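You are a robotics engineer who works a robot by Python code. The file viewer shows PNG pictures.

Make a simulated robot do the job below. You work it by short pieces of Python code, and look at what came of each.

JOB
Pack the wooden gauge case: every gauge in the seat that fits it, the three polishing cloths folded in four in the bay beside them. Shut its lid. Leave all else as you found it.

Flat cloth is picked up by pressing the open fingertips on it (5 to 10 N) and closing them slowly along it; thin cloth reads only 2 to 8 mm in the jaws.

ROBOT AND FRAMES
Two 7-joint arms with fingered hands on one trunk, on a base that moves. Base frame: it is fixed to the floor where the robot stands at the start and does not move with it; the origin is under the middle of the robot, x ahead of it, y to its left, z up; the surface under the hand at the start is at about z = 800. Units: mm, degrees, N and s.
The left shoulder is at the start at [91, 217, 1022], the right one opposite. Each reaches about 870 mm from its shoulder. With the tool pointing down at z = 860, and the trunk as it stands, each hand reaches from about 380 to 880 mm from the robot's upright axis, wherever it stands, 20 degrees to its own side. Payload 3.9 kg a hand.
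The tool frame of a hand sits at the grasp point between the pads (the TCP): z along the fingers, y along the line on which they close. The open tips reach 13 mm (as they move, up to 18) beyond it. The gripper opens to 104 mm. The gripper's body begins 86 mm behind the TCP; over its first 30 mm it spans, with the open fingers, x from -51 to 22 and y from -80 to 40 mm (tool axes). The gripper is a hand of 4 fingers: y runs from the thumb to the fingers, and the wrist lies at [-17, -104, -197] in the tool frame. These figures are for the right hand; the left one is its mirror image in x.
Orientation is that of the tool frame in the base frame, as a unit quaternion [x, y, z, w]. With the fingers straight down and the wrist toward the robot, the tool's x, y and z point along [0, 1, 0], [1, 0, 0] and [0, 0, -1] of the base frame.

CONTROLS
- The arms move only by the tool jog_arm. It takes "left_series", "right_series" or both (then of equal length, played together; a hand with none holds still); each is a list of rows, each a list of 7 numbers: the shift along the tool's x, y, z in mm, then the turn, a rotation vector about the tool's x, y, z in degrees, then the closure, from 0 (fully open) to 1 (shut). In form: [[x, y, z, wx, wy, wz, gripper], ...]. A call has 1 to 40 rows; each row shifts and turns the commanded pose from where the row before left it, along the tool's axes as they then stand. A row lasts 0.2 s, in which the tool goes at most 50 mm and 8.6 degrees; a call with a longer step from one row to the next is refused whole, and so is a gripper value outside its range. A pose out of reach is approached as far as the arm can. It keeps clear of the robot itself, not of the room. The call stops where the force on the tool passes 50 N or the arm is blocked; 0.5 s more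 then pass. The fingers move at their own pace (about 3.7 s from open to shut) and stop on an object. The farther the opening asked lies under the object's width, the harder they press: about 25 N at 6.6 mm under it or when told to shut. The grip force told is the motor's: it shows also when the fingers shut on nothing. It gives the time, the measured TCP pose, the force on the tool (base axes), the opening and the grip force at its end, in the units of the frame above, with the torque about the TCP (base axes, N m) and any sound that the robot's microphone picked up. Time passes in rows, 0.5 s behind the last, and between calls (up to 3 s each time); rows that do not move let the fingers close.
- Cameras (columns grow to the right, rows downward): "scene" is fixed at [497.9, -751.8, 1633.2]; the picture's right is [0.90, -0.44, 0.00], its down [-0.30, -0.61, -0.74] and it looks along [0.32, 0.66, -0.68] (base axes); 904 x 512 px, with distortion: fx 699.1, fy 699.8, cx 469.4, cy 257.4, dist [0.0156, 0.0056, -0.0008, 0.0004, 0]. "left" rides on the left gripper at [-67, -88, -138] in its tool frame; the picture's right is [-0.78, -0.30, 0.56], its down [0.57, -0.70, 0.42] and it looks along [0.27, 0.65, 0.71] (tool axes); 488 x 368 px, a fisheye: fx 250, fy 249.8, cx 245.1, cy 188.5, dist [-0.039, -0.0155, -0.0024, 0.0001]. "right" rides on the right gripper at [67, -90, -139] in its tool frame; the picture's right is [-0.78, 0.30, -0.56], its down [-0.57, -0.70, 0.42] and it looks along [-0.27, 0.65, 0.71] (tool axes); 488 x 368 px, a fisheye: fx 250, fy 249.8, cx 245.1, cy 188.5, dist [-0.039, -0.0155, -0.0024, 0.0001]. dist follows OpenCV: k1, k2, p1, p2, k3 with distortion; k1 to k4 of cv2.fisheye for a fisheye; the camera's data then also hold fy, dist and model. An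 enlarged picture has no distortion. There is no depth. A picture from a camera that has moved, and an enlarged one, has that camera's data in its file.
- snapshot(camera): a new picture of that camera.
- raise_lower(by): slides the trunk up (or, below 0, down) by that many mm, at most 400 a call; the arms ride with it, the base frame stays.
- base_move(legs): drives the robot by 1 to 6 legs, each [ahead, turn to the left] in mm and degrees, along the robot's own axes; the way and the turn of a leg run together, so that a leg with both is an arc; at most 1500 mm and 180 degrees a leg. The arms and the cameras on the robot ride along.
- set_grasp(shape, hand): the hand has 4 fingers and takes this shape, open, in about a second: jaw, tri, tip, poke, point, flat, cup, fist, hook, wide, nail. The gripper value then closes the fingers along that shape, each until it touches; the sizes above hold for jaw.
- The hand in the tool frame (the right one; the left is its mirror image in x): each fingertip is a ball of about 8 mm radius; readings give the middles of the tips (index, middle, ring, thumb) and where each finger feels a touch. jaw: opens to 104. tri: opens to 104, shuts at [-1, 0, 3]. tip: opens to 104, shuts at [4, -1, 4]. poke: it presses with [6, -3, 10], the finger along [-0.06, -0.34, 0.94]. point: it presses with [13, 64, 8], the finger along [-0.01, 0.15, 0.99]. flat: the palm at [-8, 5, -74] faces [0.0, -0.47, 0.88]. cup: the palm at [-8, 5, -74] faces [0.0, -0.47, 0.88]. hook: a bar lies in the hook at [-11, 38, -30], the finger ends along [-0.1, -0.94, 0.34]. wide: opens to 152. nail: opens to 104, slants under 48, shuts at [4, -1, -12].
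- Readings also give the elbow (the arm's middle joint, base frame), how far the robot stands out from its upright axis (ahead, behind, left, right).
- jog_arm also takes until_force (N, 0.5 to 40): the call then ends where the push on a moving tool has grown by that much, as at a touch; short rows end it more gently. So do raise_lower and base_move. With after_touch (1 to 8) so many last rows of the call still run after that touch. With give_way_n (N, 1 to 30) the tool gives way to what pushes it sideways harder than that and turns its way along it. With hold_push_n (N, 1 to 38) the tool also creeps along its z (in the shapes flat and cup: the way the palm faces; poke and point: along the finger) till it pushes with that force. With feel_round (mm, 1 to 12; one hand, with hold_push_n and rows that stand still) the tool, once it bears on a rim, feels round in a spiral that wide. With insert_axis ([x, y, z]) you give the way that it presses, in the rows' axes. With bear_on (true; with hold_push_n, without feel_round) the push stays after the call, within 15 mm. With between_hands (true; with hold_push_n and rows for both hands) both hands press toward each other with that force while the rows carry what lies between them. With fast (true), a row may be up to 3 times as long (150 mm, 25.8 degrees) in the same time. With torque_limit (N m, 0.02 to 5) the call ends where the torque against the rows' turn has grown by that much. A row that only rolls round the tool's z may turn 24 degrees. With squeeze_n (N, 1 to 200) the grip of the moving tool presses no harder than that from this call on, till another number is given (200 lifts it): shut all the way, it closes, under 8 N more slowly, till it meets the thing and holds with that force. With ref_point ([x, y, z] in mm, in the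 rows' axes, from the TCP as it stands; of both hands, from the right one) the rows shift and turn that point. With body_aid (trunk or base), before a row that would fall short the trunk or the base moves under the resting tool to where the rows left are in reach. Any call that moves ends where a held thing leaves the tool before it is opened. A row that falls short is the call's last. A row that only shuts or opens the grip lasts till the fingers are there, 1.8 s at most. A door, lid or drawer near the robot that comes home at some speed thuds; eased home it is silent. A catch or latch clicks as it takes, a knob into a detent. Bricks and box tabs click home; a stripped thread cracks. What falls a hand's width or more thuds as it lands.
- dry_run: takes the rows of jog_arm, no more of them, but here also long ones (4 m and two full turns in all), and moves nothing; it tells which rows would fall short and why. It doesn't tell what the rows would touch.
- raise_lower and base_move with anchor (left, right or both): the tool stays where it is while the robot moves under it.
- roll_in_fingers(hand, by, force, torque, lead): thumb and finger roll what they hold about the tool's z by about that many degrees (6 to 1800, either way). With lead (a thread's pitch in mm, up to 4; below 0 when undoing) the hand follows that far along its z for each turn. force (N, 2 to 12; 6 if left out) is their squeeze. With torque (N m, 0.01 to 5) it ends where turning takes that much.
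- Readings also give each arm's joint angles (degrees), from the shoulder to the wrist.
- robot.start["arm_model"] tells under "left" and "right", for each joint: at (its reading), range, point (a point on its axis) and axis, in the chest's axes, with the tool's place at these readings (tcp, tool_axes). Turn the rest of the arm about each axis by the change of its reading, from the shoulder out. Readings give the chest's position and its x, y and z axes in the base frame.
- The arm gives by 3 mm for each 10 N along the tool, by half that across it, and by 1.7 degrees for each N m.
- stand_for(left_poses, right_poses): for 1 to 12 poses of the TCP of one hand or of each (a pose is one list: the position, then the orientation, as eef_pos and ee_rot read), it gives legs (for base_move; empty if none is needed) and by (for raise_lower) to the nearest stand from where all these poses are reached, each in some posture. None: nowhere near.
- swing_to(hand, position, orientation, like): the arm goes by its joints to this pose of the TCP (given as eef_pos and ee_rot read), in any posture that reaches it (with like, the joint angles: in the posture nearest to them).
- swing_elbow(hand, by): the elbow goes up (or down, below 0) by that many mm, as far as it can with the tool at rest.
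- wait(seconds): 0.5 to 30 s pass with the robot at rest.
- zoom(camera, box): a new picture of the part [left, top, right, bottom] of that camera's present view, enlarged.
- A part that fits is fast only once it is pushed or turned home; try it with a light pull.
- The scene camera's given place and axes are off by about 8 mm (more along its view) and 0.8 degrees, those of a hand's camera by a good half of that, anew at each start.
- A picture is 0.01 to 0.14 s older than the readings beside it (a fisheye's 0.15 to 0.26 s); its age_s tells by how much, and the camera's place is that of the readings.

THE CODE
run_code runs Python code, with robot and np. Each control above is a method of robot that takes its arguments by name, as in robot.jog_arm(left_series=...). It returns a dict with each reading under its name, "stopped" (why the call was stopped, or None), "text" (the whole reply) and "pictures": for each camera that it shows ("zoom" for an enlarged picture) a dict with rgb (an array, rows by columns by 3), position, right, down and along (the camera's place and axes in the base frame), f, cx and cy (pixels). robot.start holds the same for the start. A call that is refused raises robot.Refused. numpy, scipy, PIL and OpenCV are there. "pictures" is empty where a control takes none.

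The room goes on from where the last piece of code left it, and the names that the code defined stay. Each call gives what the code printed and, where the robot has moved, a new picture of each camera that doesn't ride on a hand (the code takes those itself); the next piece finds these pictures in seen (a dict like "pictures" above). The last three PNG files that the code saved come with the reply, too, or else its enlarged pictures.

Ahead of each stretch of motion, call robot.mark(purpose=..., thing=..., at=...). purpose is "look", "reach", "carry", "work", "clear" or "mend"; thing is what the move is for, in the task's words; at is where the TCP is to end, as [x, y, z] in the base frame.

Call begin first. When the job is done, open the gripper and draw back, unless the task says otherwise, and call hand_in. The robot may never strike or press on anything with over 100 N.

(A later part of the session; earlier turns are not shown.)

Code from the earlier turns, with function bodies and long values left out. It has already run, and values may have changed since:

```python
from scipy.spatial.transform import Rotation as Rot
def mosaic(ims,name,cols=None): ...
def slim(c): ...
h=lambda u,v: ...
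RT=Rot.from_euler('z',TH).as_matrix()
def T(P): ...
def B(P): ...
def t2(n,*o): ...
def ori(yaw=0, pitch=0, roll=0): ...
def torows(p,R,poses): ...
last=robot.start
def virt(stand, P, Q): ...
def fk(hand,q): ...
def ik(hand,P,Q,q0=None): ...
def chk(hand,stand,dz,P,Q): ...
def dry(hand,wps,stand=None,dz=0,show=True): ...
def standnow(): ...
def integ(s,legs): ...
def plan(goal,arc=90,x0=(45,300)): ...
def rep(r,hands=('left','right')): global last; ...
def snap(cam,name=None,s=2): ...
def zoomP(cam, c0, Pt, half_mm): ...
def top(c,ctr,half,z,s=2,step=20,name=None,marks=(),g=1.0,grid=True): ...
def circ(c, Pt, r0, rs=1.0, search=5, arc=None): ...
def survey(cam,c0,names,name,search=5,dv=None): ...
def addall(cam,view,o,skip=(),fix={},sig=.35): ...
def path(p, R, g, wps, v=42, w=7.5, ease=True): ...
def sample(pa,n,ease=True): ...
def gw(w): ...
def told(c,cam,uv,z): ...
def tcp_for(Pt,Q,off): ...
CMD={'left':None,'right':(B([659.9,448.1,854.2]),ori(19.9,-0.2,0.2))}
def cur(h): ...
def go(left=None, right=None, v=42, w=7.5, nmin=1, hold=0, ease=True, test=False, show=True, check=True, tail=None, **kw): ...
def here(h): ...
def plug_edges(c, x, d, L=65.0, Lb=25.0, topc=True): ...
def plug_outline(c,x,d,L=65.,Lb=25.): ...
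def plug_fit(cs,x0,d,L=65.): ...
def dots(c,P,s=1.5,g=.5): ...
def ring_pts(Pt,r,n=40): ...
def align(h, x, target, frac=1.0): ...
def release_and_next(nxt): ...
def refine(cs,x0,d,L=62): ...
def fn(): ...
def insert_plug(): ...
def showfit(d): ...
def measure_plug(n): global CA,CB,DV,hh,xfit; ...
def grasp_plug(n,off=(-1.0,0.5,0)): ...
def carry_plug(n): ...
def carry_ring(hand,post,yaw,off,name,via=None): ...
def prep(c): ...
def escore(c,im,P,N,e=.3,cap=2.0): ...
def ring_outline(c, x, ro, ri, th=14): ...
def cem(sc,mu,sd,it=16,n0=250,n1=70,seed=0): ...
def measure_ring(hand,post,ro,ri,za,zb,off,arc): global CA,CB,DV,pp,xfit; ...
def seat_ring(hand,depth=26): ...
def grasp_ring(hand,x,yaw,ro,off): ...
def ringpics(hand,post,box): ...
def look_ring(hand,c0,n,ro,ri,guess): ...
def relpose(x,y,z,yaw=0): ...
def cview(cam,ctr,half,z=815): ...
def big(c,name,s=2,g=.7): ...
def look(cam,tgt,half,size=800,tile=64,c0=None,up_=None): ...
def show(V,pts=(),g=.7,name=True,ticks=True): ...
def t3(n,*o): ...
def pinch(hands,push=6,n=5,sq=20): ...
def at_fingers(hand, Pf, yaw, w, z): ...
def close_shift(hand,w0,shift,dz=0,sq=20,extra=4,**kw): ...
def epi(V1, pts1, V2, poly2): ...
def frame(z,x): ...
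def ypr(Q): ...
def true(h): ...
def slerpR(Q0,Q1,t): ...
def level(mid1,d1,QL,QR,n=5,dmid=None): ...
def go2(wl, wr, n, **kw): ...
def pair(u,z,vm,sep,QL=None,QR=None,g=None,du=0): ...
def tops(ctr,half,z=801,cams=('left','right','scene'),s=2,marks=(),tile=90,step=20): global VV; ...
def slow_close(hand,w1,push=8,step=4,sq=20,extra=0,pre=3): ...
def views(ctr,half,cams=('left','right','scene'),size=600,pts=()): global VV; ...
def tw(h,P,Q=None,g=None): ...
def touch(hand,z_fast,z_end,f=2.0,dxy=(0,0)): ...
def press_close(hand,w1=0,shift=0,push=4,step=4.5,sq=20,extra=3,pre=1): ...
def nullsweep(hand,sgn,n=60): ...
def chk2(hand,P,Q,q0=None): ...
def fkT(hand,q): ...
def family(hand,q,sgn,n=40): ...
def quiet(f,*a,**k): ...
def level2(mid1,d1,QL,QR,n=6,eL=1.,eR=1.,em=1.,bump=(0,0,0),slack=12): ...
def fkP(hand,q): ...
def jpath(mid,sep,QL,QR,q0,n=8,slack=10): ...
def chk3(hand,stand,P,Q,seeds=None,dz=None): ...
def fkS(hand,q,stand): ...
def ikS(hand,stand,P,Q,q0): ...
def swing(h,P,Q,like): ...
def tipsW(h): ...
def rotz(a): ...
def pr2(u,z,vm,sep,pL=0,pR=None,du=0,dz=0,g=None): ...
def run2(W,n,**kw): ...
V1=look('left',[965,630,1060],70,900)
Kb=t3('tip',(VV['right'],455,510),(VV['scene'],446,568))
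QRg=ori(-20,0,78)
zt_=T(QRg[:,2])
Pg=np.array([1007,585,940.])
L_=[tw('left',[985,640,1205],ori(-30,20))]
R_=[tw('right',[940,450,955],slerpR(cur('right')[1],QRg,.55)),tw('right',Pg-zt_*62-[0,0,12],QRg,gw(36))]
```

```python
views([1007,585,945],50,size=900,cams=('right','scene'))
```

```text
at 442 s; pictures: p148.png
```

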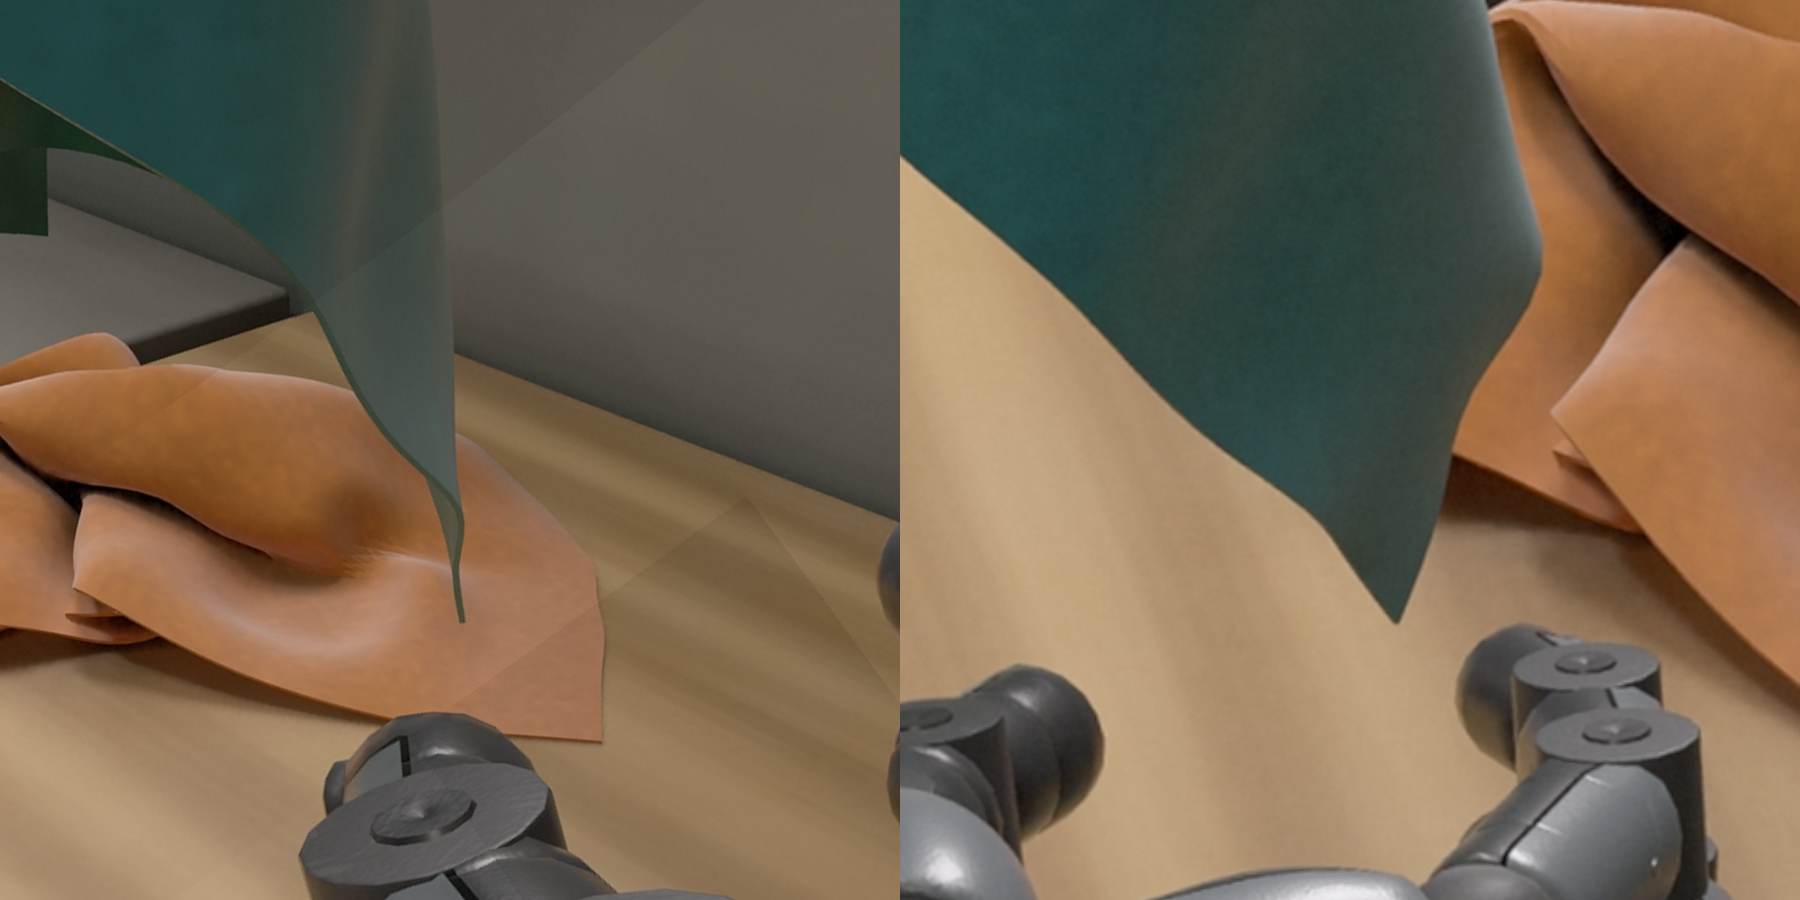

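```python
Kb=t3('tip',(VV['right'],462,622),(VV['scene'],497,624))
E=epi(VV['right'],[(457,570),(458,520),(420,465),(365,400),(315,305),(250,235),(150,168),(50,108)],VV['scene'],[(497,624),(425,525),(400,503),(290,420),(200,330),(100,237),(0,155),(-100,70)])
print(T(VV['right']['position']))
E2=epi(VV['scene'],[(530,540),(555,440),(590,360),(640,280)],VV['right'],[(462,622),(455,570),(440,520),(428,478),(415,400),(400,300),(400,200)])
```

```text
tip [1013.6  589.6  918.4] [0.1 0.1]
(457, 570) [1007.6  584.4  929.9] [0. 0.] [455.8 567.4]
(458, 520) [1002.1  578.7  940.2] [0. 0.] [420.1 520.6]
(420, 465) [993.3 575.3 950.8] [0. 0.] [348.7 464.3]
(365, 400) [984.2 573.3 961.4] [0. 0.] [271.3 401.3]
(315, 305) [974.9 569.4 974.6] [0. 0.] [194.7 325.1]
(250, 235) [968.2 569.8 982.6] [0. 0.] [132.5 267.2]
(150, 168) [961.2 573.9 989.1] [0. 0.] [ 60.1 204.3]
(50, 108) [954.6 578.  994.6] [0. 0.] [ -8.6 147.7]
[ 867.9  442.9 1035.9]
(530, 540) [1019.5  598.   923.5] [0. 0.] [448.  546.5]
(555, 440) [1024.8  607.6  930.4] [0. 0.] [425.1 460.6]
(590, 360) [1031.   616.1  935.1] [0. 0.] [414.2 394.5]
(640, 280) [1039.6  627.   938.2] [0. 0.] [405.1 334.2]
at 442 s; pictures: none, as the robot has not moved
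```

```python
QRg=ori(-38,0,72);zt_=T(QRg[:,2]);Pg=np.array([1012.5,594,945.5]);print(zt_)
hz=np.array([zt_[0],zt_[1],0])/np.hypot(*zt_[:2])
go(right=[tw('right',Pg-45*hz+[0,0,1],QRg,gw(36)),tw('right',Pg,QRg)],v=12,w=5)
views(Pg,50,size=800,cams=('right','scene'),pts=[true('right')])
```

```text
[ 0.6  0.7 -0.3]
t=444.3 stopped: None
  right T [1009.7  594.   943.7] ypr [-37.8  -0.1  72. ] F [0.1 1.9 0.3] w 36.3 gf 0.0 {}
at 445 s; pictures: scene, p149.png
```

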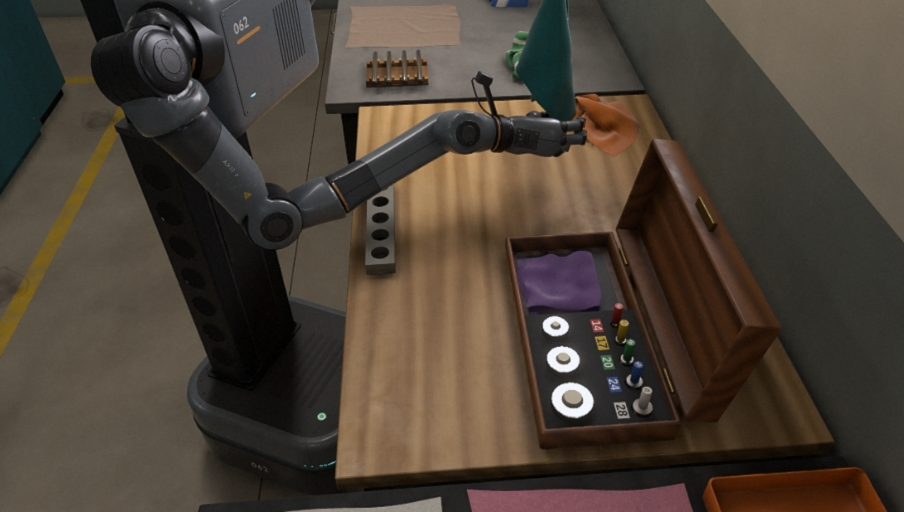

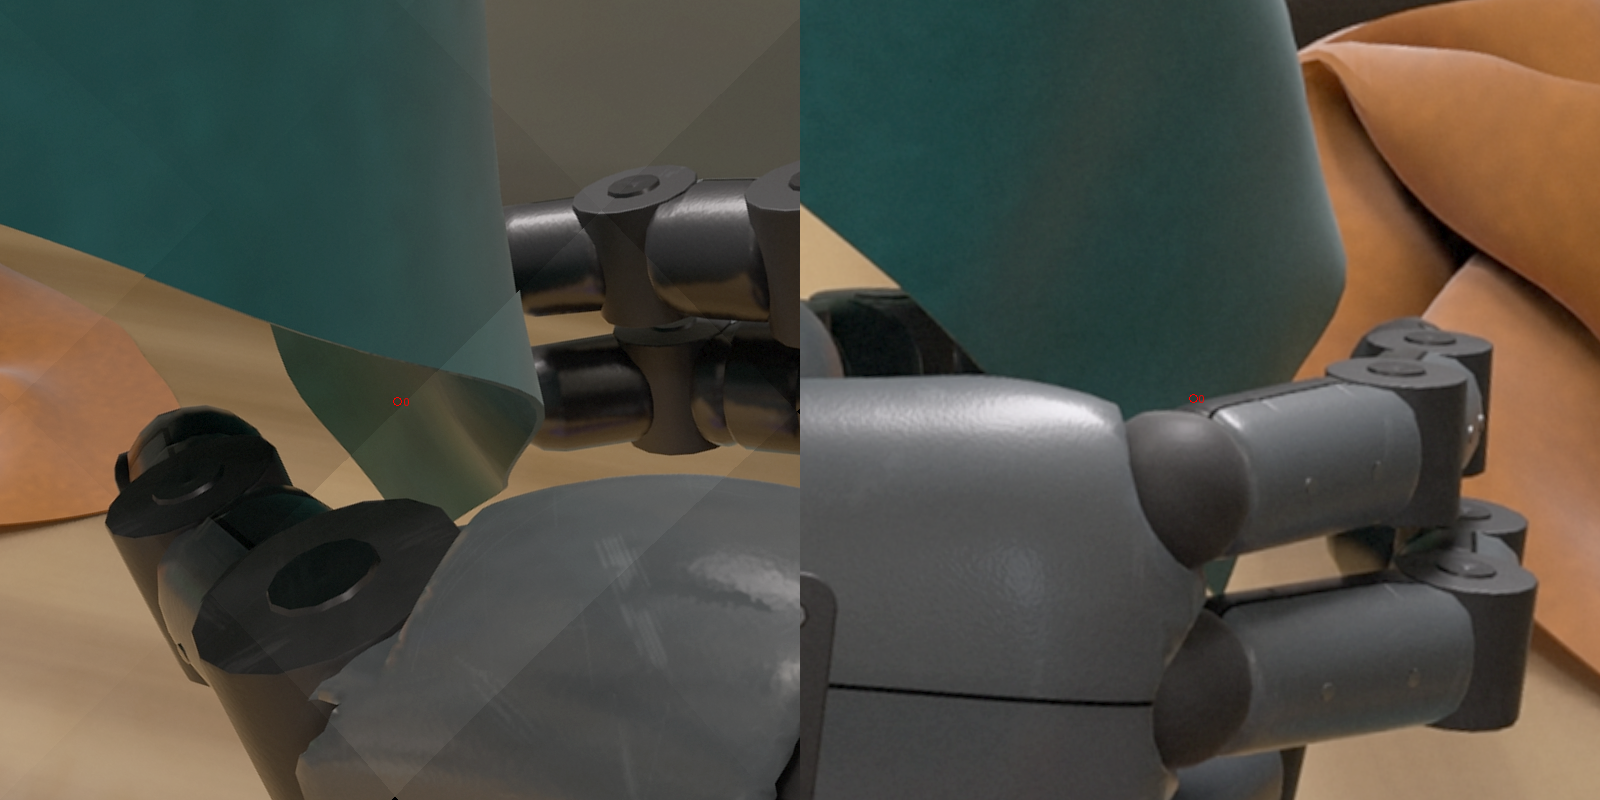

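```python
robot.mark(purpose='work',thing='pinch the teal cloth\'s corner',at=B(Pg).tolist())
close_shift('right',36,1,dz=1)
print(last['right_fingertips'])
views(Pg,45,size=700,cams=('right','scene'),pts=[true('right')])
QLs=ori(-26,0,-35);QRt=ori(-10,15,10)
wl=[tw('left',[982,690,1150],slerpR(cur('left')[1],QLs,.3)),tw('left',[980,700,1060],slerpR(cur('left')[1],QLs,.6)),tw('left',[975,620,945],QLs)]
wr=[tw('right',[990,545,1000],slerpR(cur('right')[1],QRt,.3)),tw('right',[965,510,1090],slerpR(cur('right')[1],QRt,.65)),tw('right',[950,505,1165],QRt)]
go2(wl,wr,16,test=True)
```

```text
t=451.0 stopped: None
  right T [1010.3  593.9  943.7] ypr [-37.8  -0.1  72. ] F [0.2 1.8 0. ] w 0.0 gf 20.5 {'right_mean force': [0.78, 1.6, 0.07]}
[[7.6, 4.3, 5.6], [-11.0, 2.8, 5.0], [-30.1, -4.6, -64.3], [-2.4, -7.3, 4.1]]
['every row is in reach']
at 452 s; pictures: scene, p150.png
```

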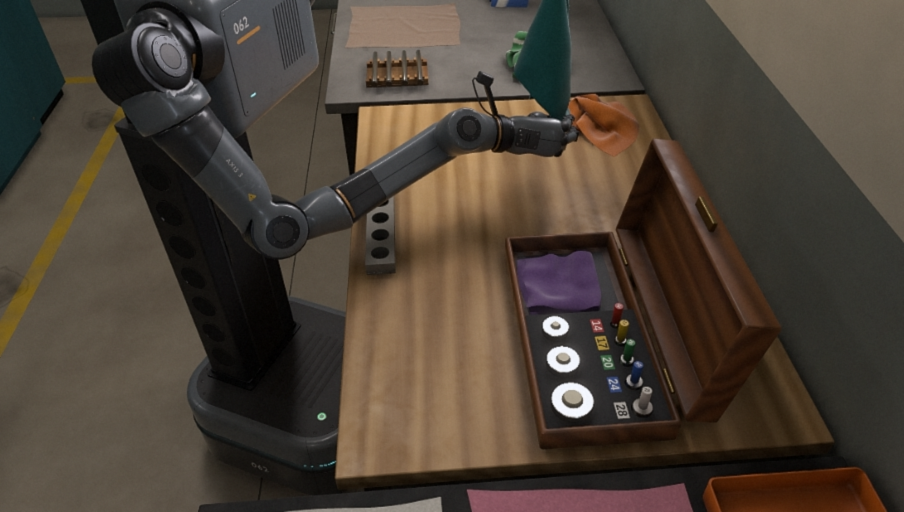

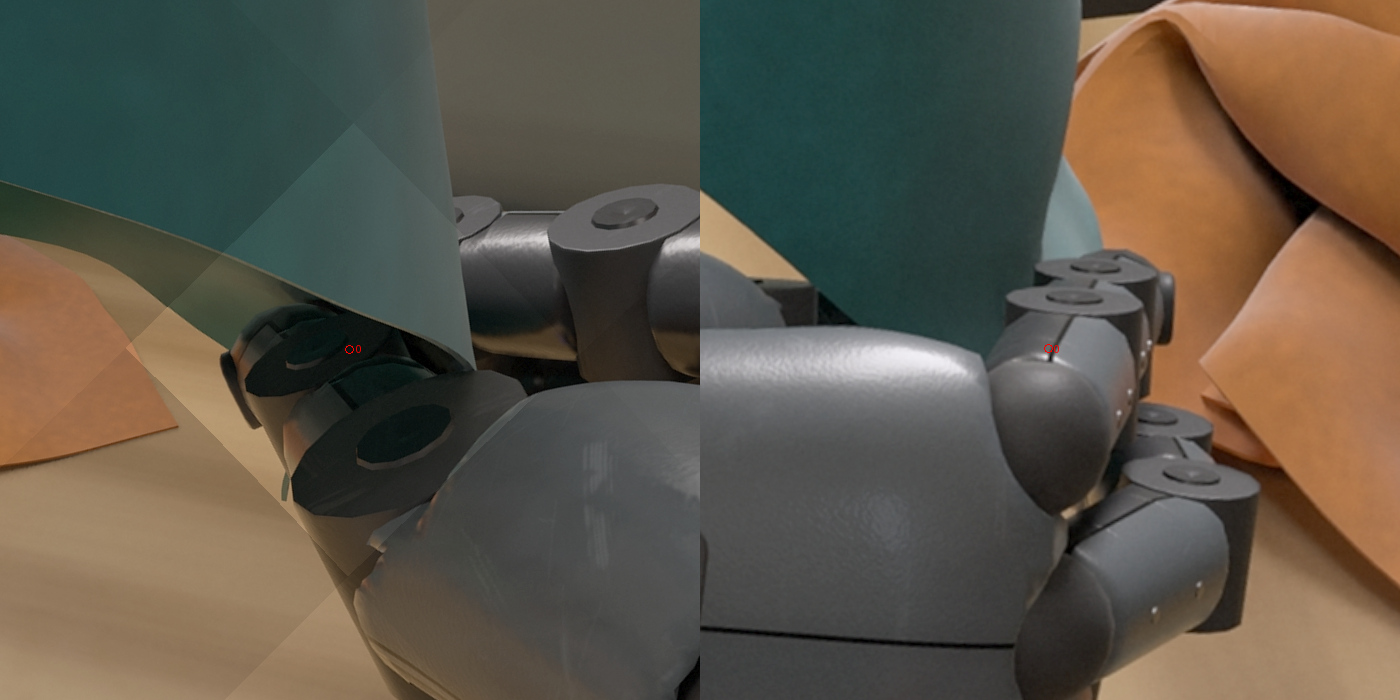

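```python
robot.mark(purpose='work',thing='hang the teal cloth from its corner',at=B([950,505,1165]).tolist())
go2(wl,wr,16)
print(last['left_joint angles'],last['right_joint angles'])
views([960,560,1030],160,size=660)
```

```text
t=455.9 stopped: None
  left T [977.3 619.8 946.4] ypr [-25.9   0.  -35.3] F [-0.2 -0.2  0.4] w 0.0 gf 19.9 {}
  right T [ 947.7  505.  1162.9] ypr [-10.3  14.9   9.7] F [ 0.   1.  -0.8] w 0.0 gf 19.8 {}
[1.4, 45.5, 1.3, 125.4, 61.0, -67.3, 39.4] [78.9, 33.4, -53.2, 112.5, 43.9, -84.1, 74.0]
at 457 s; pictures: scene, p151.png
```

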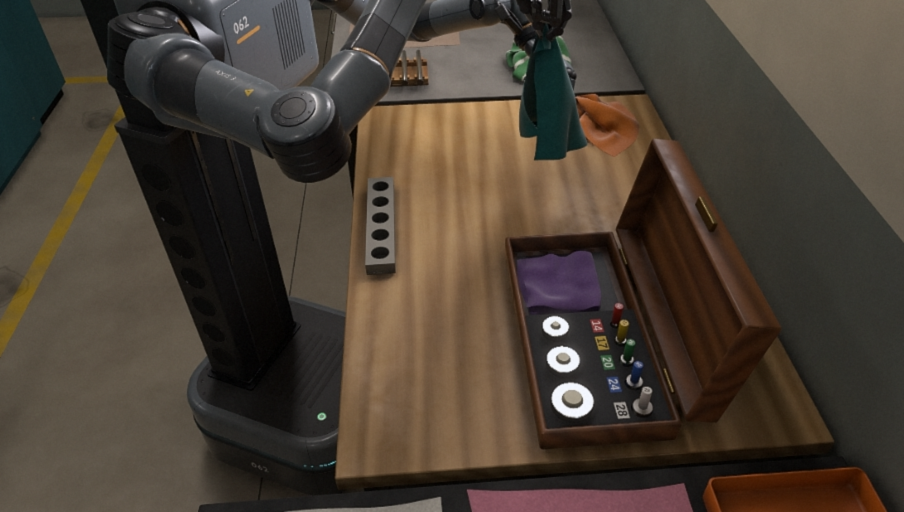

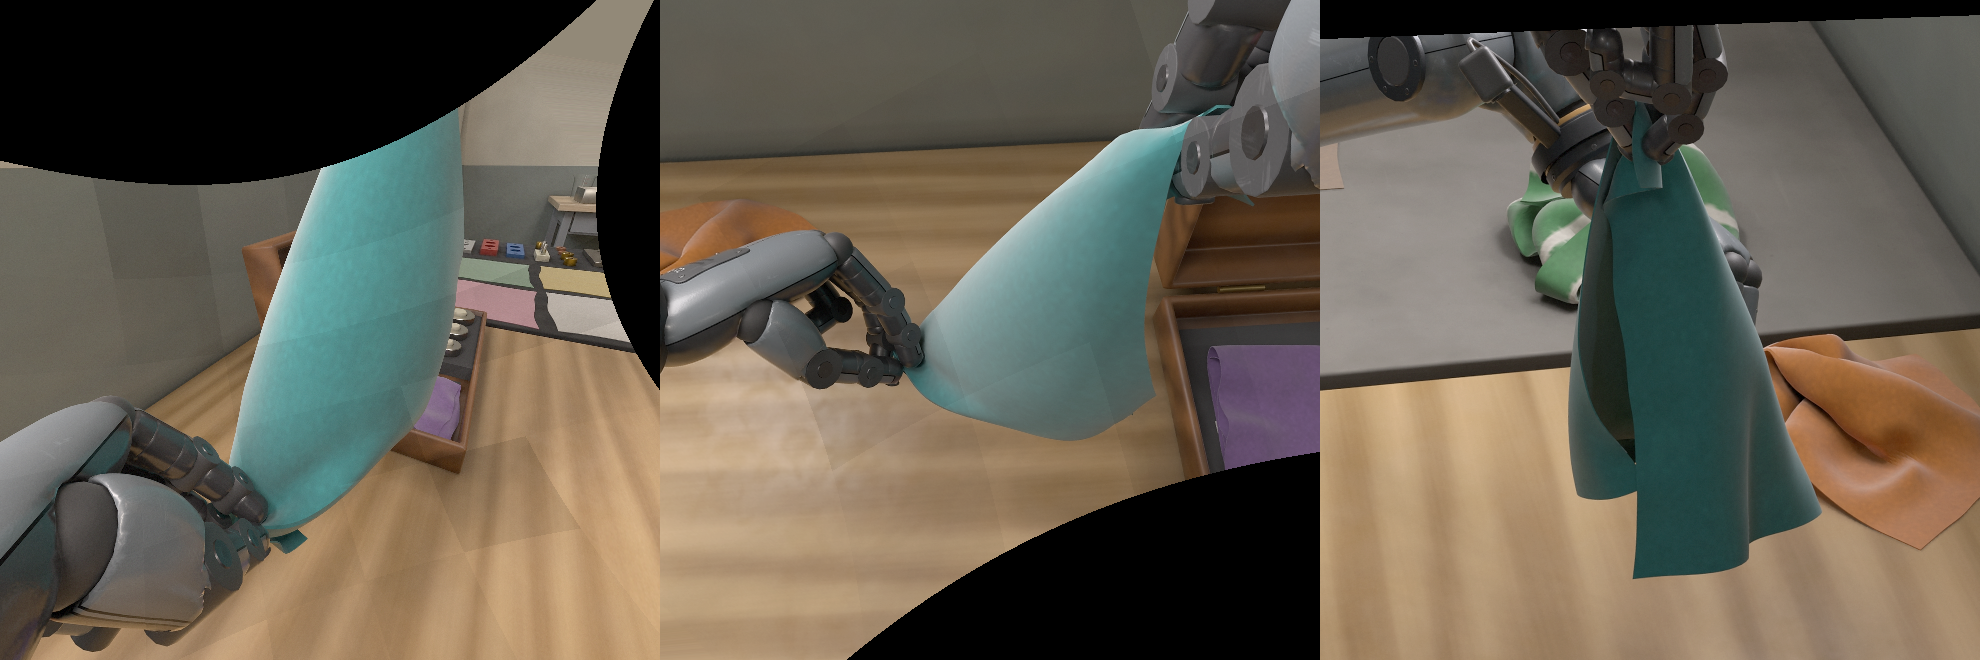

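```python
def fromx(az,dip,ro):
    # tool x points at azimuth az, dipping by dip; ro=0: fingers straight down as far as possible, ro=90: fingers level, pointing to the left of x
    x=np.array([np.cos(np.radians(az))*np.cos(np.radians(dip)),np.sin(np.radians(az))*np.cos(np.radians(dip)),-np.sin(np.radians(dip))])
    l=np.array([-np.sin(np.radians(az)),np.cos(np.radians(az)),0]);d=np.cross(l,x)*-1
    d=d if d[2]<0 else -d
    z=d*np.cos(np.radians(ro))+l*np.sin(np.radians(ro));y=np.cross(z,x)
    return RT@np.c_[x,y,z]
for az in (-20,0,15):
  for dip in (0,20):
    for ro in (30,60,90):
        Q=fromx(az,dip,ro);print(az,dip,ro,ypr(Q),chk3('right',standnow(),[950,505,1165],Q,[last['right_joint angles']]),round(np.degrees(Rot.from_matrix(Q.T@cur('right')[1]).magnitude())))
```

```text
-20 0 30 [-110.  -30.    0.] [129  23 -98  66 132 -93 146] e0 m22 el[ 606  366 1378] 106
-20 0 60 [-110.  -60.    0.] [114  43 -84  86 130 -72 148] e0 m24 el[ 575  248 1339] 116
solution.py:74: UserWarning: Gimbal lock detected. Setting third angle to zero since it is not possible to uniquely determine all angles.
-20 0 90 [-110.  -90.    0.] [ 85  51 -60  98 126 -57 143] e0 m29 el[ 549  177 1224] 129
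-20 20 30 [-121.2  -28.   -22.8] [ 125    3 -108   27  149 -115  130] e12 m0 el[ 644  439 1320] 116
-20 20 60 [-140.6  -54.5  -36.1] [107  31 -74  62 137 -94 148] e0 m21 el[ 618  282 1301] 128
-20 20 90 [160. -70. -90.] [ 84  44 -56  85 134 -71 151] e0 m21 el[ 574  195 1211] 144
0 0 30 [-90. -30.   0.] [126  24 -94  67 126 -93 128] e0 m22 el[ 610  354 1369] 89
0 0 60 [-90. -60.   0.] [105  36 -71  73 125 -87 127] e0 m28 el[ 608  261 1296] 102
0 0 90 [-90. -90.   0.] [ 79  34 -44  76 123 -85 125] e0 m30 el[ 602  224 1175] 120
0 20 30 [-101.2  -28.   -22.8] [ 126    0 -110   26  144 -115  109] e18 m0 el[ 645  453 1314] 99
0 20 60 [-120.6  -54.5  -36.1] [ 111   14  -76   34  135 -112  121] e0 m3 el[ 650  363 1292] 115
0 20 90 [-180.  -70.  -90.] [ 87  28 -49  59 134 -97 134] e0 m18 el[ 626  257 1205] 134
15 0 30 [-75. -30.   0.] [125  24 -93  66 123 -92 113] e0 m23 el[ 613  350 1363] 77
15 0 60 [-75. -60.   0.] [107  28 -73  59 128 -95 108] e0 m20 el[ 627  296 1297] 94
15 0 90 [-75. -90.   0.] [  90   24  -51   51  131 -100  106] e0 m15 el[ 637  277 1214] 115
15 20 30 [-86.2 -28.  -22.8] [ 125   -2 -107   24  136 -115   94] e18 m0 el[ 646  461 1306] 88
15 20 60 [-105.6  -54.5  -36.1] [ 115    9  -90   25  144 -115  102] e21 m0 el[ 653  397 1296] 105
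15 20 90 [-165.  -70.  -90.] [ 101   13  -62   25  142 -115  112] e8 m0 el[ 659  347 1247] 127
at 457 s; pictures: none, as the robot has not moved
```

```python
import warnings;warnings.filterwarnings('ignore')
F_=[286,676,-5]
for st,P_ in ((F_,[850,590,1165]),(list(standnow()),[900,500,1165])):
  print(st,P_)
  for y_,p_,r_ in [(0,30,-40),(-20,30,-40),(-20,45,-30),(-40,30,-30),(-40,45,-40),(-60,20,-20),(-60,40,-20),(-90,0,0),(-90,20,0),(-110,0,0),(0,50,-50),(20,50,-50),(20,60,-60)]:
    Q=ori(y_,p_,r_);print('  ',(y_,p_,r_),'x',T(Q[:,0]),'z',T(Q[:,2]),chk3('right',st,P_,Q,[last['right_joint angles']]))
```

```text
[286, 676, -5] [850, 590, 1165]
   (0, 30, -40) x [ 0.3  0.8 -0.6] z [ 0.4 -0.6 -0.7] [ 136   39 -116  121   60  -94   98] e0 m21 el[ 552  418 1414]
   (-20, 30, -40) x [ 0.6  0.6 -0.6] z [ 0.1 -0.7 -0.7] [ 143   22 -122  104   85  -97  102] e0 m18 el[ 541  508 1422]
   (-20, 45, -30) x [ 0.6  0.7 -0.4] z [ 0.4 -0.7 -0.6] [ 144   24 -124  115   73  -98  122] e0 m17 el[ 537  500 1428]
   (-40, 30, -30) x [ 0.7  0.5 -0.4] z [ 0.  -0.7 -0.8] [ 144   15 -125   93  101  -99  108] e0 m16 el[ 539  541 1413]
   (-40, 45, -40) x [ 0.8  0.3 -0.5] z [ 0.  -0.8 -0.5] [ 144    0 -134   85  104 -106  109] e0 m9 el[ 536  606 1375]
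   (-60, 20, -20) x [ 0.9  0.4 -0.3] z [-0.1 -0.4 -0.9] [ 142   14 -125   80  116 -103  112] e0 m12 el[ 548  543 1403]
   (-60, 40, -20) x [ 0.9  0.3 -0.3] z [ 0.  -0.7 -0.7] [ 144    3 -132   81  111 -106  119] e0 m9 el[ 538  592 1385]
   (-90, 0, 0) x [1. 0. 0.] z [ 0.  0. -1.] [ 139   26 -119   79  128 -101  140] e0 m14 el[ 553  486 1415]
   (-90, 20, 0) x [1. 0. 0.] z [ 0.  -0.3 -0.9] [ 142   10 -129   72  127 -107  137] e0 m8 el[ 549  561 1393]
   (-110, 0, 0) x [ 0.9 -0.3  0. ] z [ 0.  0. -1.] [ 137   18 -124   64  140 -109  151] e0 m6 el[ 565  519 1394]
   (0, 50, -50) x [ 0.6  0.6 -0.5] z [ 0.5 -0.8 -0.4] [ 146   18 -130  118   65 -100  120] e0 m15 el[ 534  526 1423]
   (20, 50, -50) x [ 0.3  0.8 -0.5] z [ 0.7 -0.6 -0.4] [ 32   6 -44 114 -58 -80  24] e0 m29 el[515 441 940]
   (20, 60, -60) x [ 0.5  0.7 -0.4] z [ 0.7 -0.7 -0.3] [ 32   5 -45 105 -75 -79  36] e0 m28 el[511 444 937]
[np.float64(392.9480936362213), np.float64(645.2690413367587), np.float64(-25.9)] [900, 500, 1165]
   (0, 30, -40) x [ 0.3  0.8 -0.6] z [ 0.4 -0.6 -0.7] [ 135   32 -106  122   53  -89   96] e0 m22 el[ 571  340 1408]
   (-20, 30, -40) x [ 0.6  0.6 -0.6] z [ 0.1 -0.7 -0.7] [ 145   16 -110  106   78  -94  101] e0 m21 el[ 574  431 1420]
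   (-20, 45, -30) x [ 0.6  0.7 -0.4] z [ 0.4 -0.7 -0.6] [ 145   19 -113  117   64  -96  121] e0 m19 el[ 570  419 1424]
   (-40, 30, -30) x [ 0.7  0.5 -0.4] z [ 0.  -0.7 -0.8] [ 148   10 -112   95   94  -97  107] e0 m18 el[ 575  467 1414]
   (-40, 45, -40) x [ 0.8  0.3 -0.5] z [ 0.  -0.8 -0.5] [ 151   -5 -120   88   96 -104  110] e0 m11 el[ 579  532 1382]
   (-60, 20, -20) x [ 0.9  0.4 -0.3] z [-0.1 -0.4 -0.9] [ 147    7 -113   81  111  -99  109] e0 m16 el[ 581  476 1405]
   (-60, 40, -20) x [ 0.9  0.3 -0.3] z [ 0.  -0.7 -0.7] [ 151   -2 -118   84  104 -103  119] e0 m12 el[ 577  520 1391]
   (-90, 0, 0) x [1. 0. 0.] z [ 0.  0. -1.] [ 143   16 -108   78  125  -98  134] e0 m17 el[ 581  428 1413]
   (-90, 20, 0) x [1. 0. 0.] z [ 0.  -0.3 -0.9] [ 148    2 -116   73  123 -103  133] e0 m12 el[ 583  498 1395]
   (-110, 0, 0) x [ 0.9 -0.3  0. ] z [ 0.  0. -1.] [ 142    7 -114   62  137 -107  144] e0 m8 el[ 597  465 1390]
   (0, 50, -50) x [ 0.6  0.6 -0.5] z [ 0.5 -0.8 -0.4] [ 147   14 -119  119   55  -99  119] e0 m16 el[ 572  442 1421]
   (20, 50, -50) x [ 0.3  0.8 -0.5] z [ 0.7 -0.6 -0.4] [ 39   6 -57 116 -48 -78  29] e0 m28 el[548 342 958]
   (20, 60, -60) x [ 0.5  0.7 -0.4] z [ 0.7 -0.7 -0.3] [ 38   4 -60 107 -66 -78  40] e0 m27 el[545 352 953]
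at 457 s; pictures: none, as the robot has not moved
```

```python
robot.mark(purpose='clear',thing='left hand lets go of the teal cloth',at=B([985,690,965]).tolist())
go(left=[(None,None,gw(24))],nmin=5)
go(left=[tw('left',[985,690,965],None,gw(38))],v=20)
robot.mark(purpose='carry',thing='teal cloth to the folding place',at=B([860,605,1165]).tolist())
rep(robot.base_move(legs=[[-115,21]]));CMD['left']=CMD['right']=None
print(standnow())
QRt=ori(-40,40,-38)
go(right=[tw('right',[860,605,1168],QRt)],v=14,w=5)
print(last['left_joint angles'],last['right_joint angles'])
views([865,620,990],170,size=660)
```

```text
t=459.6 stopped: None
  left T [978.  619.8 946.5] ypr [-26.    0.1 -35.2] F [ 0.   0.4 -0.4] w 23.3 gf 0.1 {'left_mean force': [0.18, 0.13, -0.41]}
t=461.1 stopped: None
  left T [988.1 690.8 966.6] ypr [-25.9   0.1 -35.3] F [ 0.1 -0.1 -0.6] w 37.4 gf 0.1 {}
t=463.2 stopped: None
  left T [820.2 926.4 965.7] ypr [ -5.4   0.1 -35.2] F [ 0.   0.2 -0.5] w 37.4 gf 0.0 {}
  right T [ 848.   738.2 1162.7] ypr [10.3 15.2  9.9] F [-0.3  0.3  0.3] w 0.0 gf 20.3 {}
[279.7 677.4  -5.4]
18 rows: ["right hand would fall short: row 17 (row 17: the arm would meet the robot's body; short by 5.0 mm and 3.0 degrees; no clear posture reaches the last pose from here; it does with the base 100.0 mm ahead and 0.0 to the left and the trunk moved by -150.0; it does with the tool turned by [13.0, -7.0, 2.0] degrees about the base axes; with body_aid the robot looks for a place from which the rows are in reach)"]
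Traceback (most recent call last):
  File "code172", line 9, in <module>
    go(right=[tw('right',[860,605,1168],QRt)],v=14,w=5)
    ~~^^^^^^^^^^^^^^^^^^^^^^^^^^^^^^^^^^^^^^^^^^^^^^^^^
  File "code20", line 27, in go
    if not ok: raise RuntimeError('out of reach')
               ^^^^^^^^^^^^^^^^^^^^^^^^^^^^^^^^^^
RuntimeError: out of reach
at 463 s; pictures: scene
```

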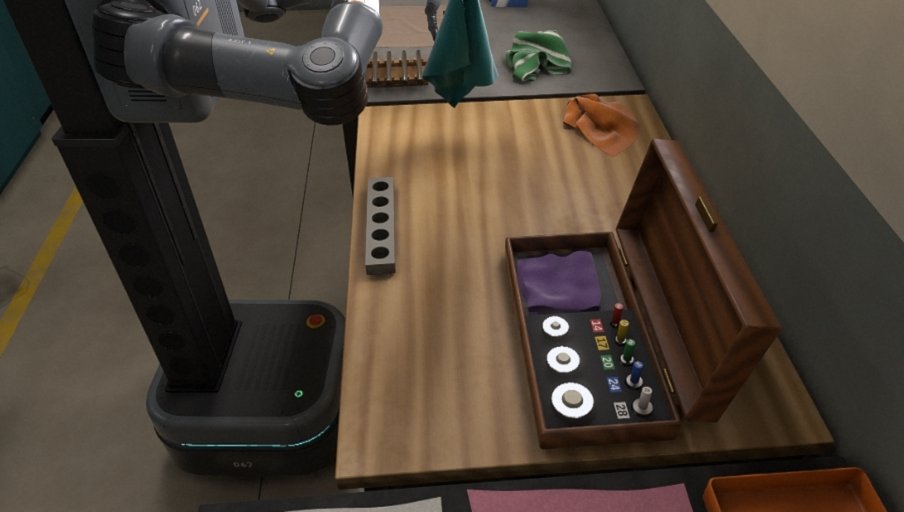

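```python
views([850,745,1000],170,size=660)
for y_,p_,r_ in [(-40,30,-28),(-30,35,-30),(-50,25,-20),(-20,40,-35),(-70,10,-10),(-60,20,-15)]:
    print((y_,p_,r_),T(ori(y_,p_,r_)[:,0]),go(right=[tw('right',[860,605,1168],ori(y_,p_,r_))],v=14,w=5,test=True))
```

```text
15 rows: ['every row is in reach']
(-40, 30, -28) [ 0.7  0.5 -0.4] True
14 rows: ['every row is in reach']
(-30, 35, -30) [ 0.7  0.6 -0.4] True
16 rows: ['every row is in reach']
(-50, 25, -20) [ 0.8  0.5 -0.3] True
14 rows: ['every row is in reach']
(-20, 40, -35) [ 0.6  0.6 -0.4] True
18 rows: ['every row is in reach']
(-70, 10, -10) [ 0.9  0.3 -0.2] True
17 rows: ['every row is in reach']
(-60, 20, -15) [ 0.9  0.4 -0.2] True
at 467 s; pictures: scene, p152.png
```

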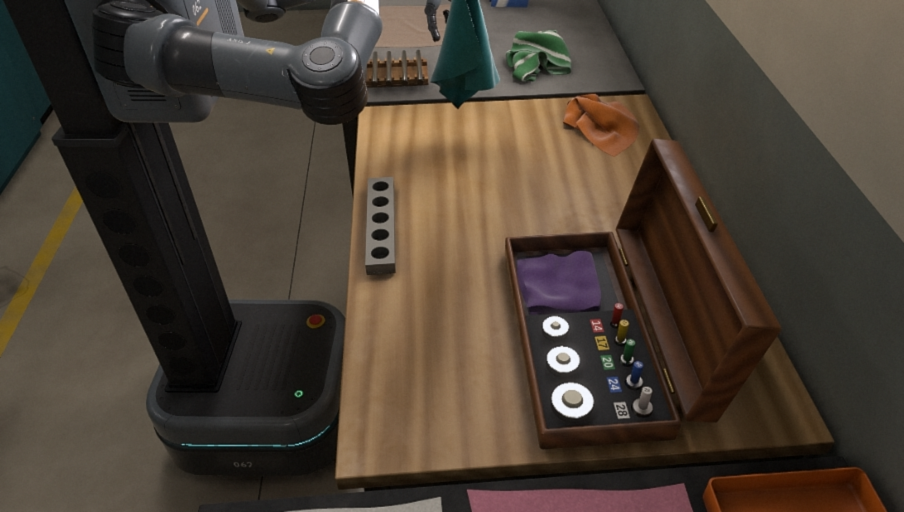

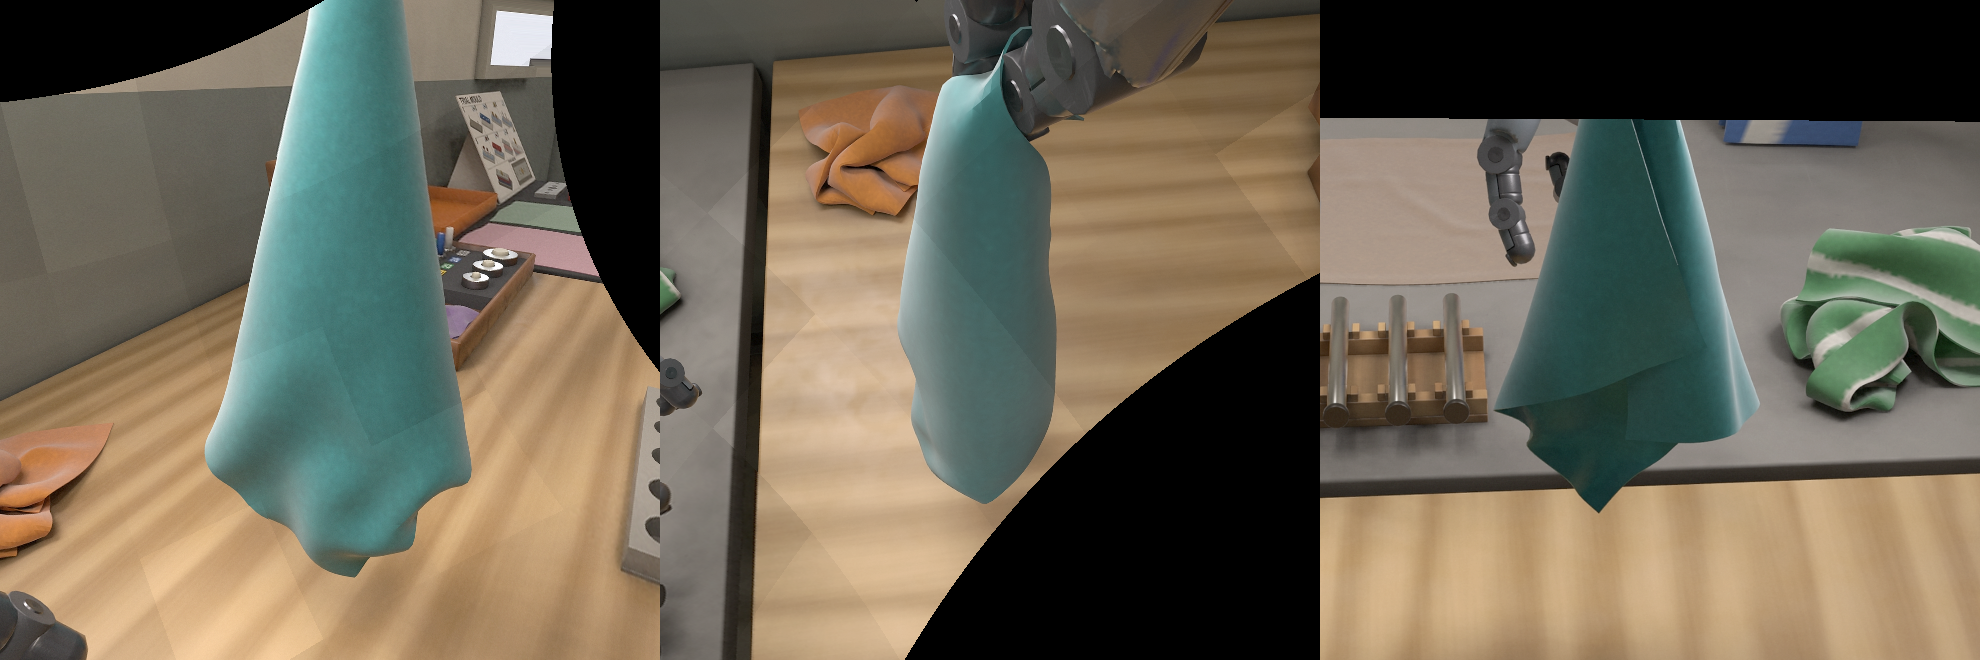

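```python
QRt=ori(-32,38,-33)
if not go(right=[tw('right',[865,605,1168],QRt)],v=14,w=5,test=True): QRt=ori(-30,35,-30)
go(right=[tw('right',[865,605,1168],QRt)],v=14,w=5)
print(last['left_joint angles'],last['right_joint angles'])
```

```text
16 rows: ['every row is in reach']
t=470.3 stopped: None
  right T [ 861.8  605.7 1167.5] ypr [-32.   38.  -33.1] F [-0.8 -0.8  1. ] w 0.0 gf 20.7 {}
[-4.2, 48.4, 14.2, 124.2, 72.6, -70.8, 31.2] [127.5, 19.5, -110.4, 92.0, 73.5, -115.2, 106.9]
at 470 s; pictures: scene
```

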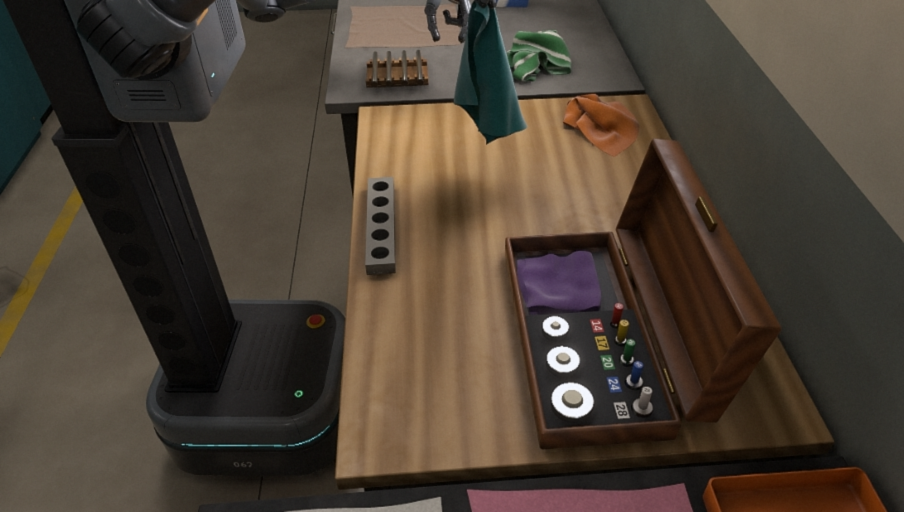

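```python
views([875,615,1000],170,size=660)
```

```text
at 472 s; pictures: p153.png
```

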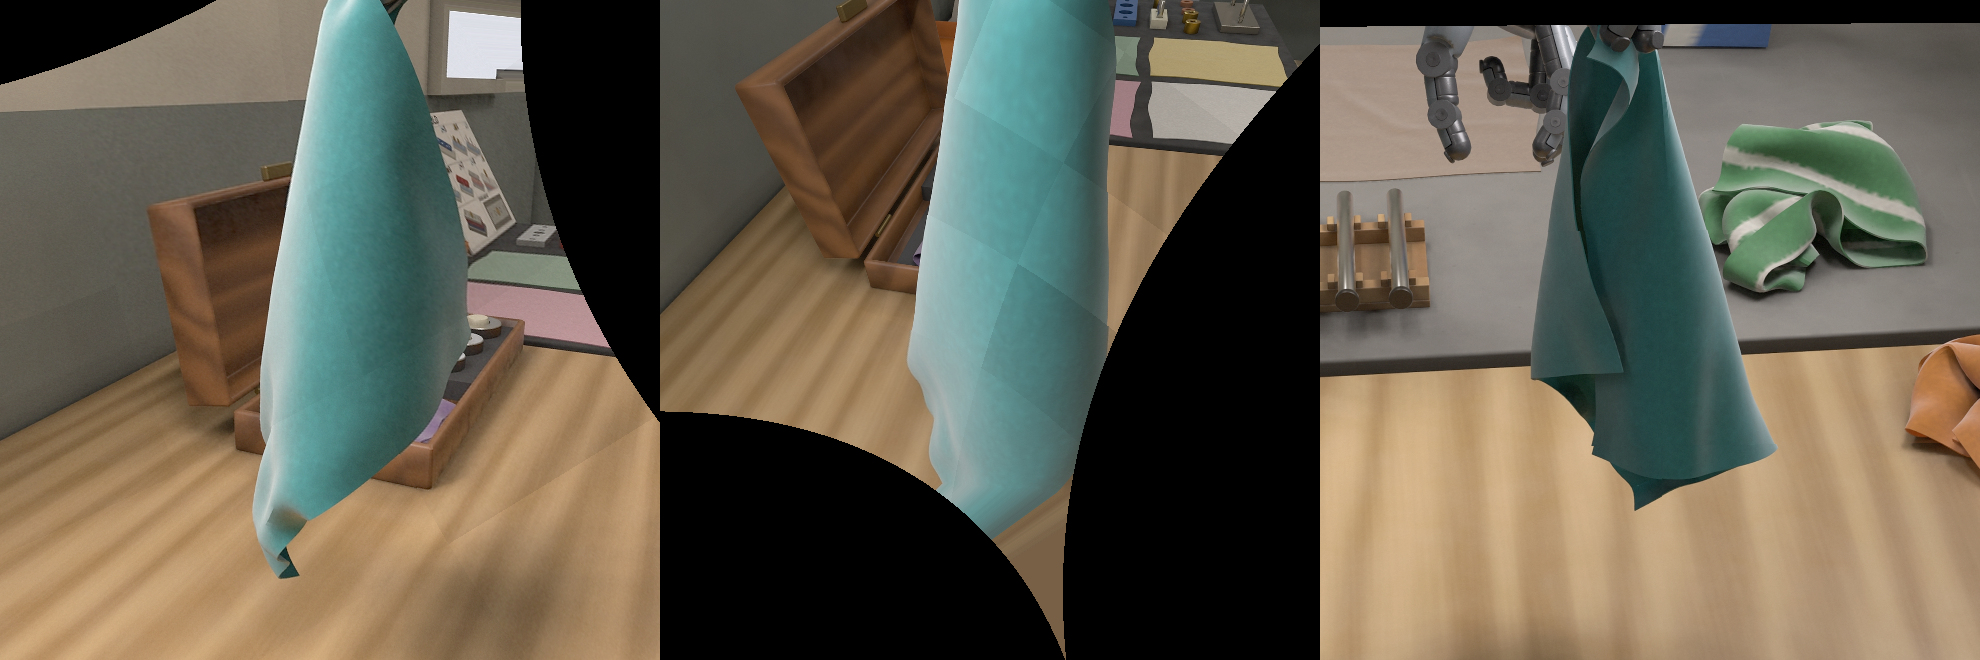

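```python
QRa=ori(-82,12,-8)
W=[tw('right',[820,650,1150],slerpR(cur('right')[1],QRa,.5)),tw('right',[775,690,1135],QRa)]
W2=[tw('right',[800,682,1085],ori(-78,10,-5)),tw('right',[860,660,1020],ori(-60,8,0)),tw('right',[925,630,950],ori(-30,5,0)),tw('right',[985,590,885],ori(10,5,5))]
if go(right=W+W2,v=22,w=6,test=True):
    robot.mark(purpose='mend',thing='lay the teal cloth open side up to free its second corner',at=B([775,690,1135]).tolist())
    go(right=W,v=14,w=5)
    print(last['right_joint angles'])
    views([790,690,980],170,size=660)
```

```text
29 rows: ["right hand would fall short: row 5, 6, 7, 8, 9 (row 5: the arm would meet the robot's body; short by 15.0 mm and 6.0 degrees; another posture of the arm reaches the last pose; with body_aid the robot looks for a place from which the rows are in reach)"]
at 475 s; pictures: scene
```

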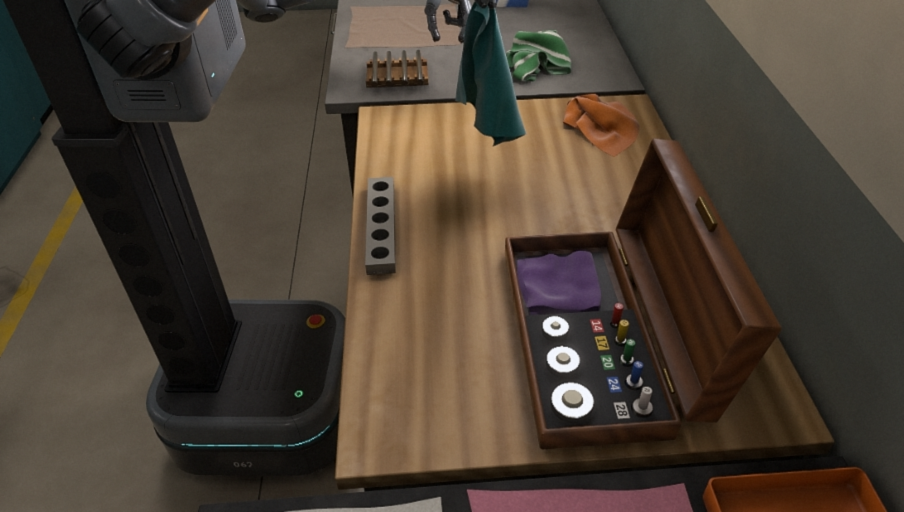

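```python
for u0,v0,QRa in [(800,620,(-80,5,0)),(800,590,(-82,5,0)),(820,620,(-80,0,0)),(820,640,(-80,-5,0)),(800,640,(-80,-15,0))]:
    Qa=ori(*QRa)
    W=[tw('right',[(865+u0)/2,(605+v0)/2-10,1152],slerpR(cur('right')[1],Qa,.55)),tw('right',[u0,v0,1135],Qa)]
    W2=[tw('right',[u0+25,v0-3,1085],ori(-76,3,0)),tw('right',[u0+85,v0-15,1020],ori(-58,5,0)),tw('right',[u0+150,v0-35,950],ori(-28,5,0)),tw('right',[u0+205,v0-65,885],ori(10,5,5))]
    print(u0,v0,QRa,go(right=W+W2,v=22,w=6,test=True))
```

```text
29 rows: ['every row is in reach']
800 620 (-80, 5, 0) True
29 rows: ['every row is in reach']
800 590 (-82, 5, 0) True
31 rows: ['every row is in reach']
820 620 (-80, 0, 0) True
30 rows: ['every row is in reach']
820 640 (-80, -5, 0) True
31 rows: ['every row is in reach']
800 640 (-80, -15, 0) True
at 475 s; pictures: scene
```

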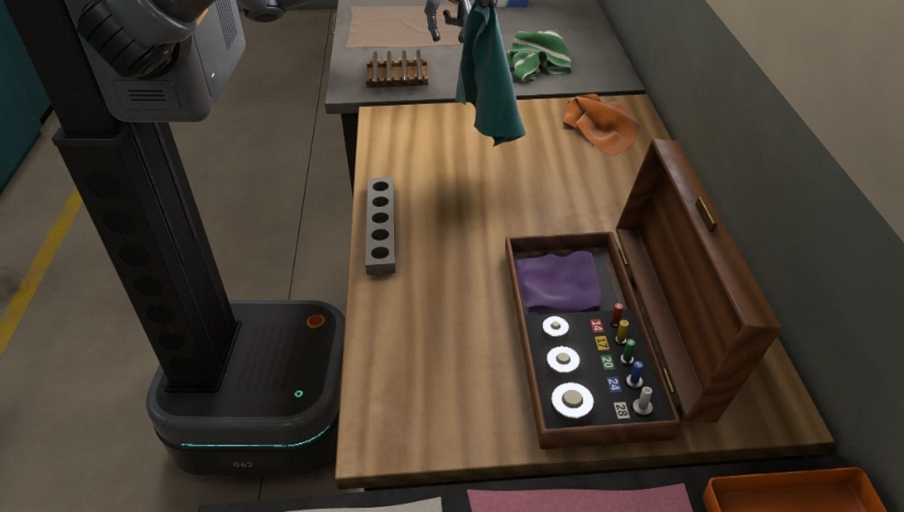

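```python
u0,v0=805,630;Qa=ori(-82,0,0)
W=[tw('right',[(865+u0)/2,(605+v0)/2-10,1152],slerpR(cur('right')[1],Qa,.55)),tw('right',[u0,v0,1140],Qa)]
robot.mark(purpose='mend',thing='lay the teal cloth open side up to free its second corner',at=B([u0,v0,1140]).tolist())
go(right=W,v=14,w=5)
print(last['right_joint angles'])
views([815,630,970],170,size=660)
```

```text
t=478.3 stopped: None
  right T [ 801.6  630.3 1138.7] ypr [-81.9  -0.    0. ] F [-0.1  0.4  0.3] w 0.0 gf 20.4 {}
[140.0, 27.2, -111.4, 90.3, 124.5, -97.9, 145.0]
at 479 s; pictures: scene, p154.png
```

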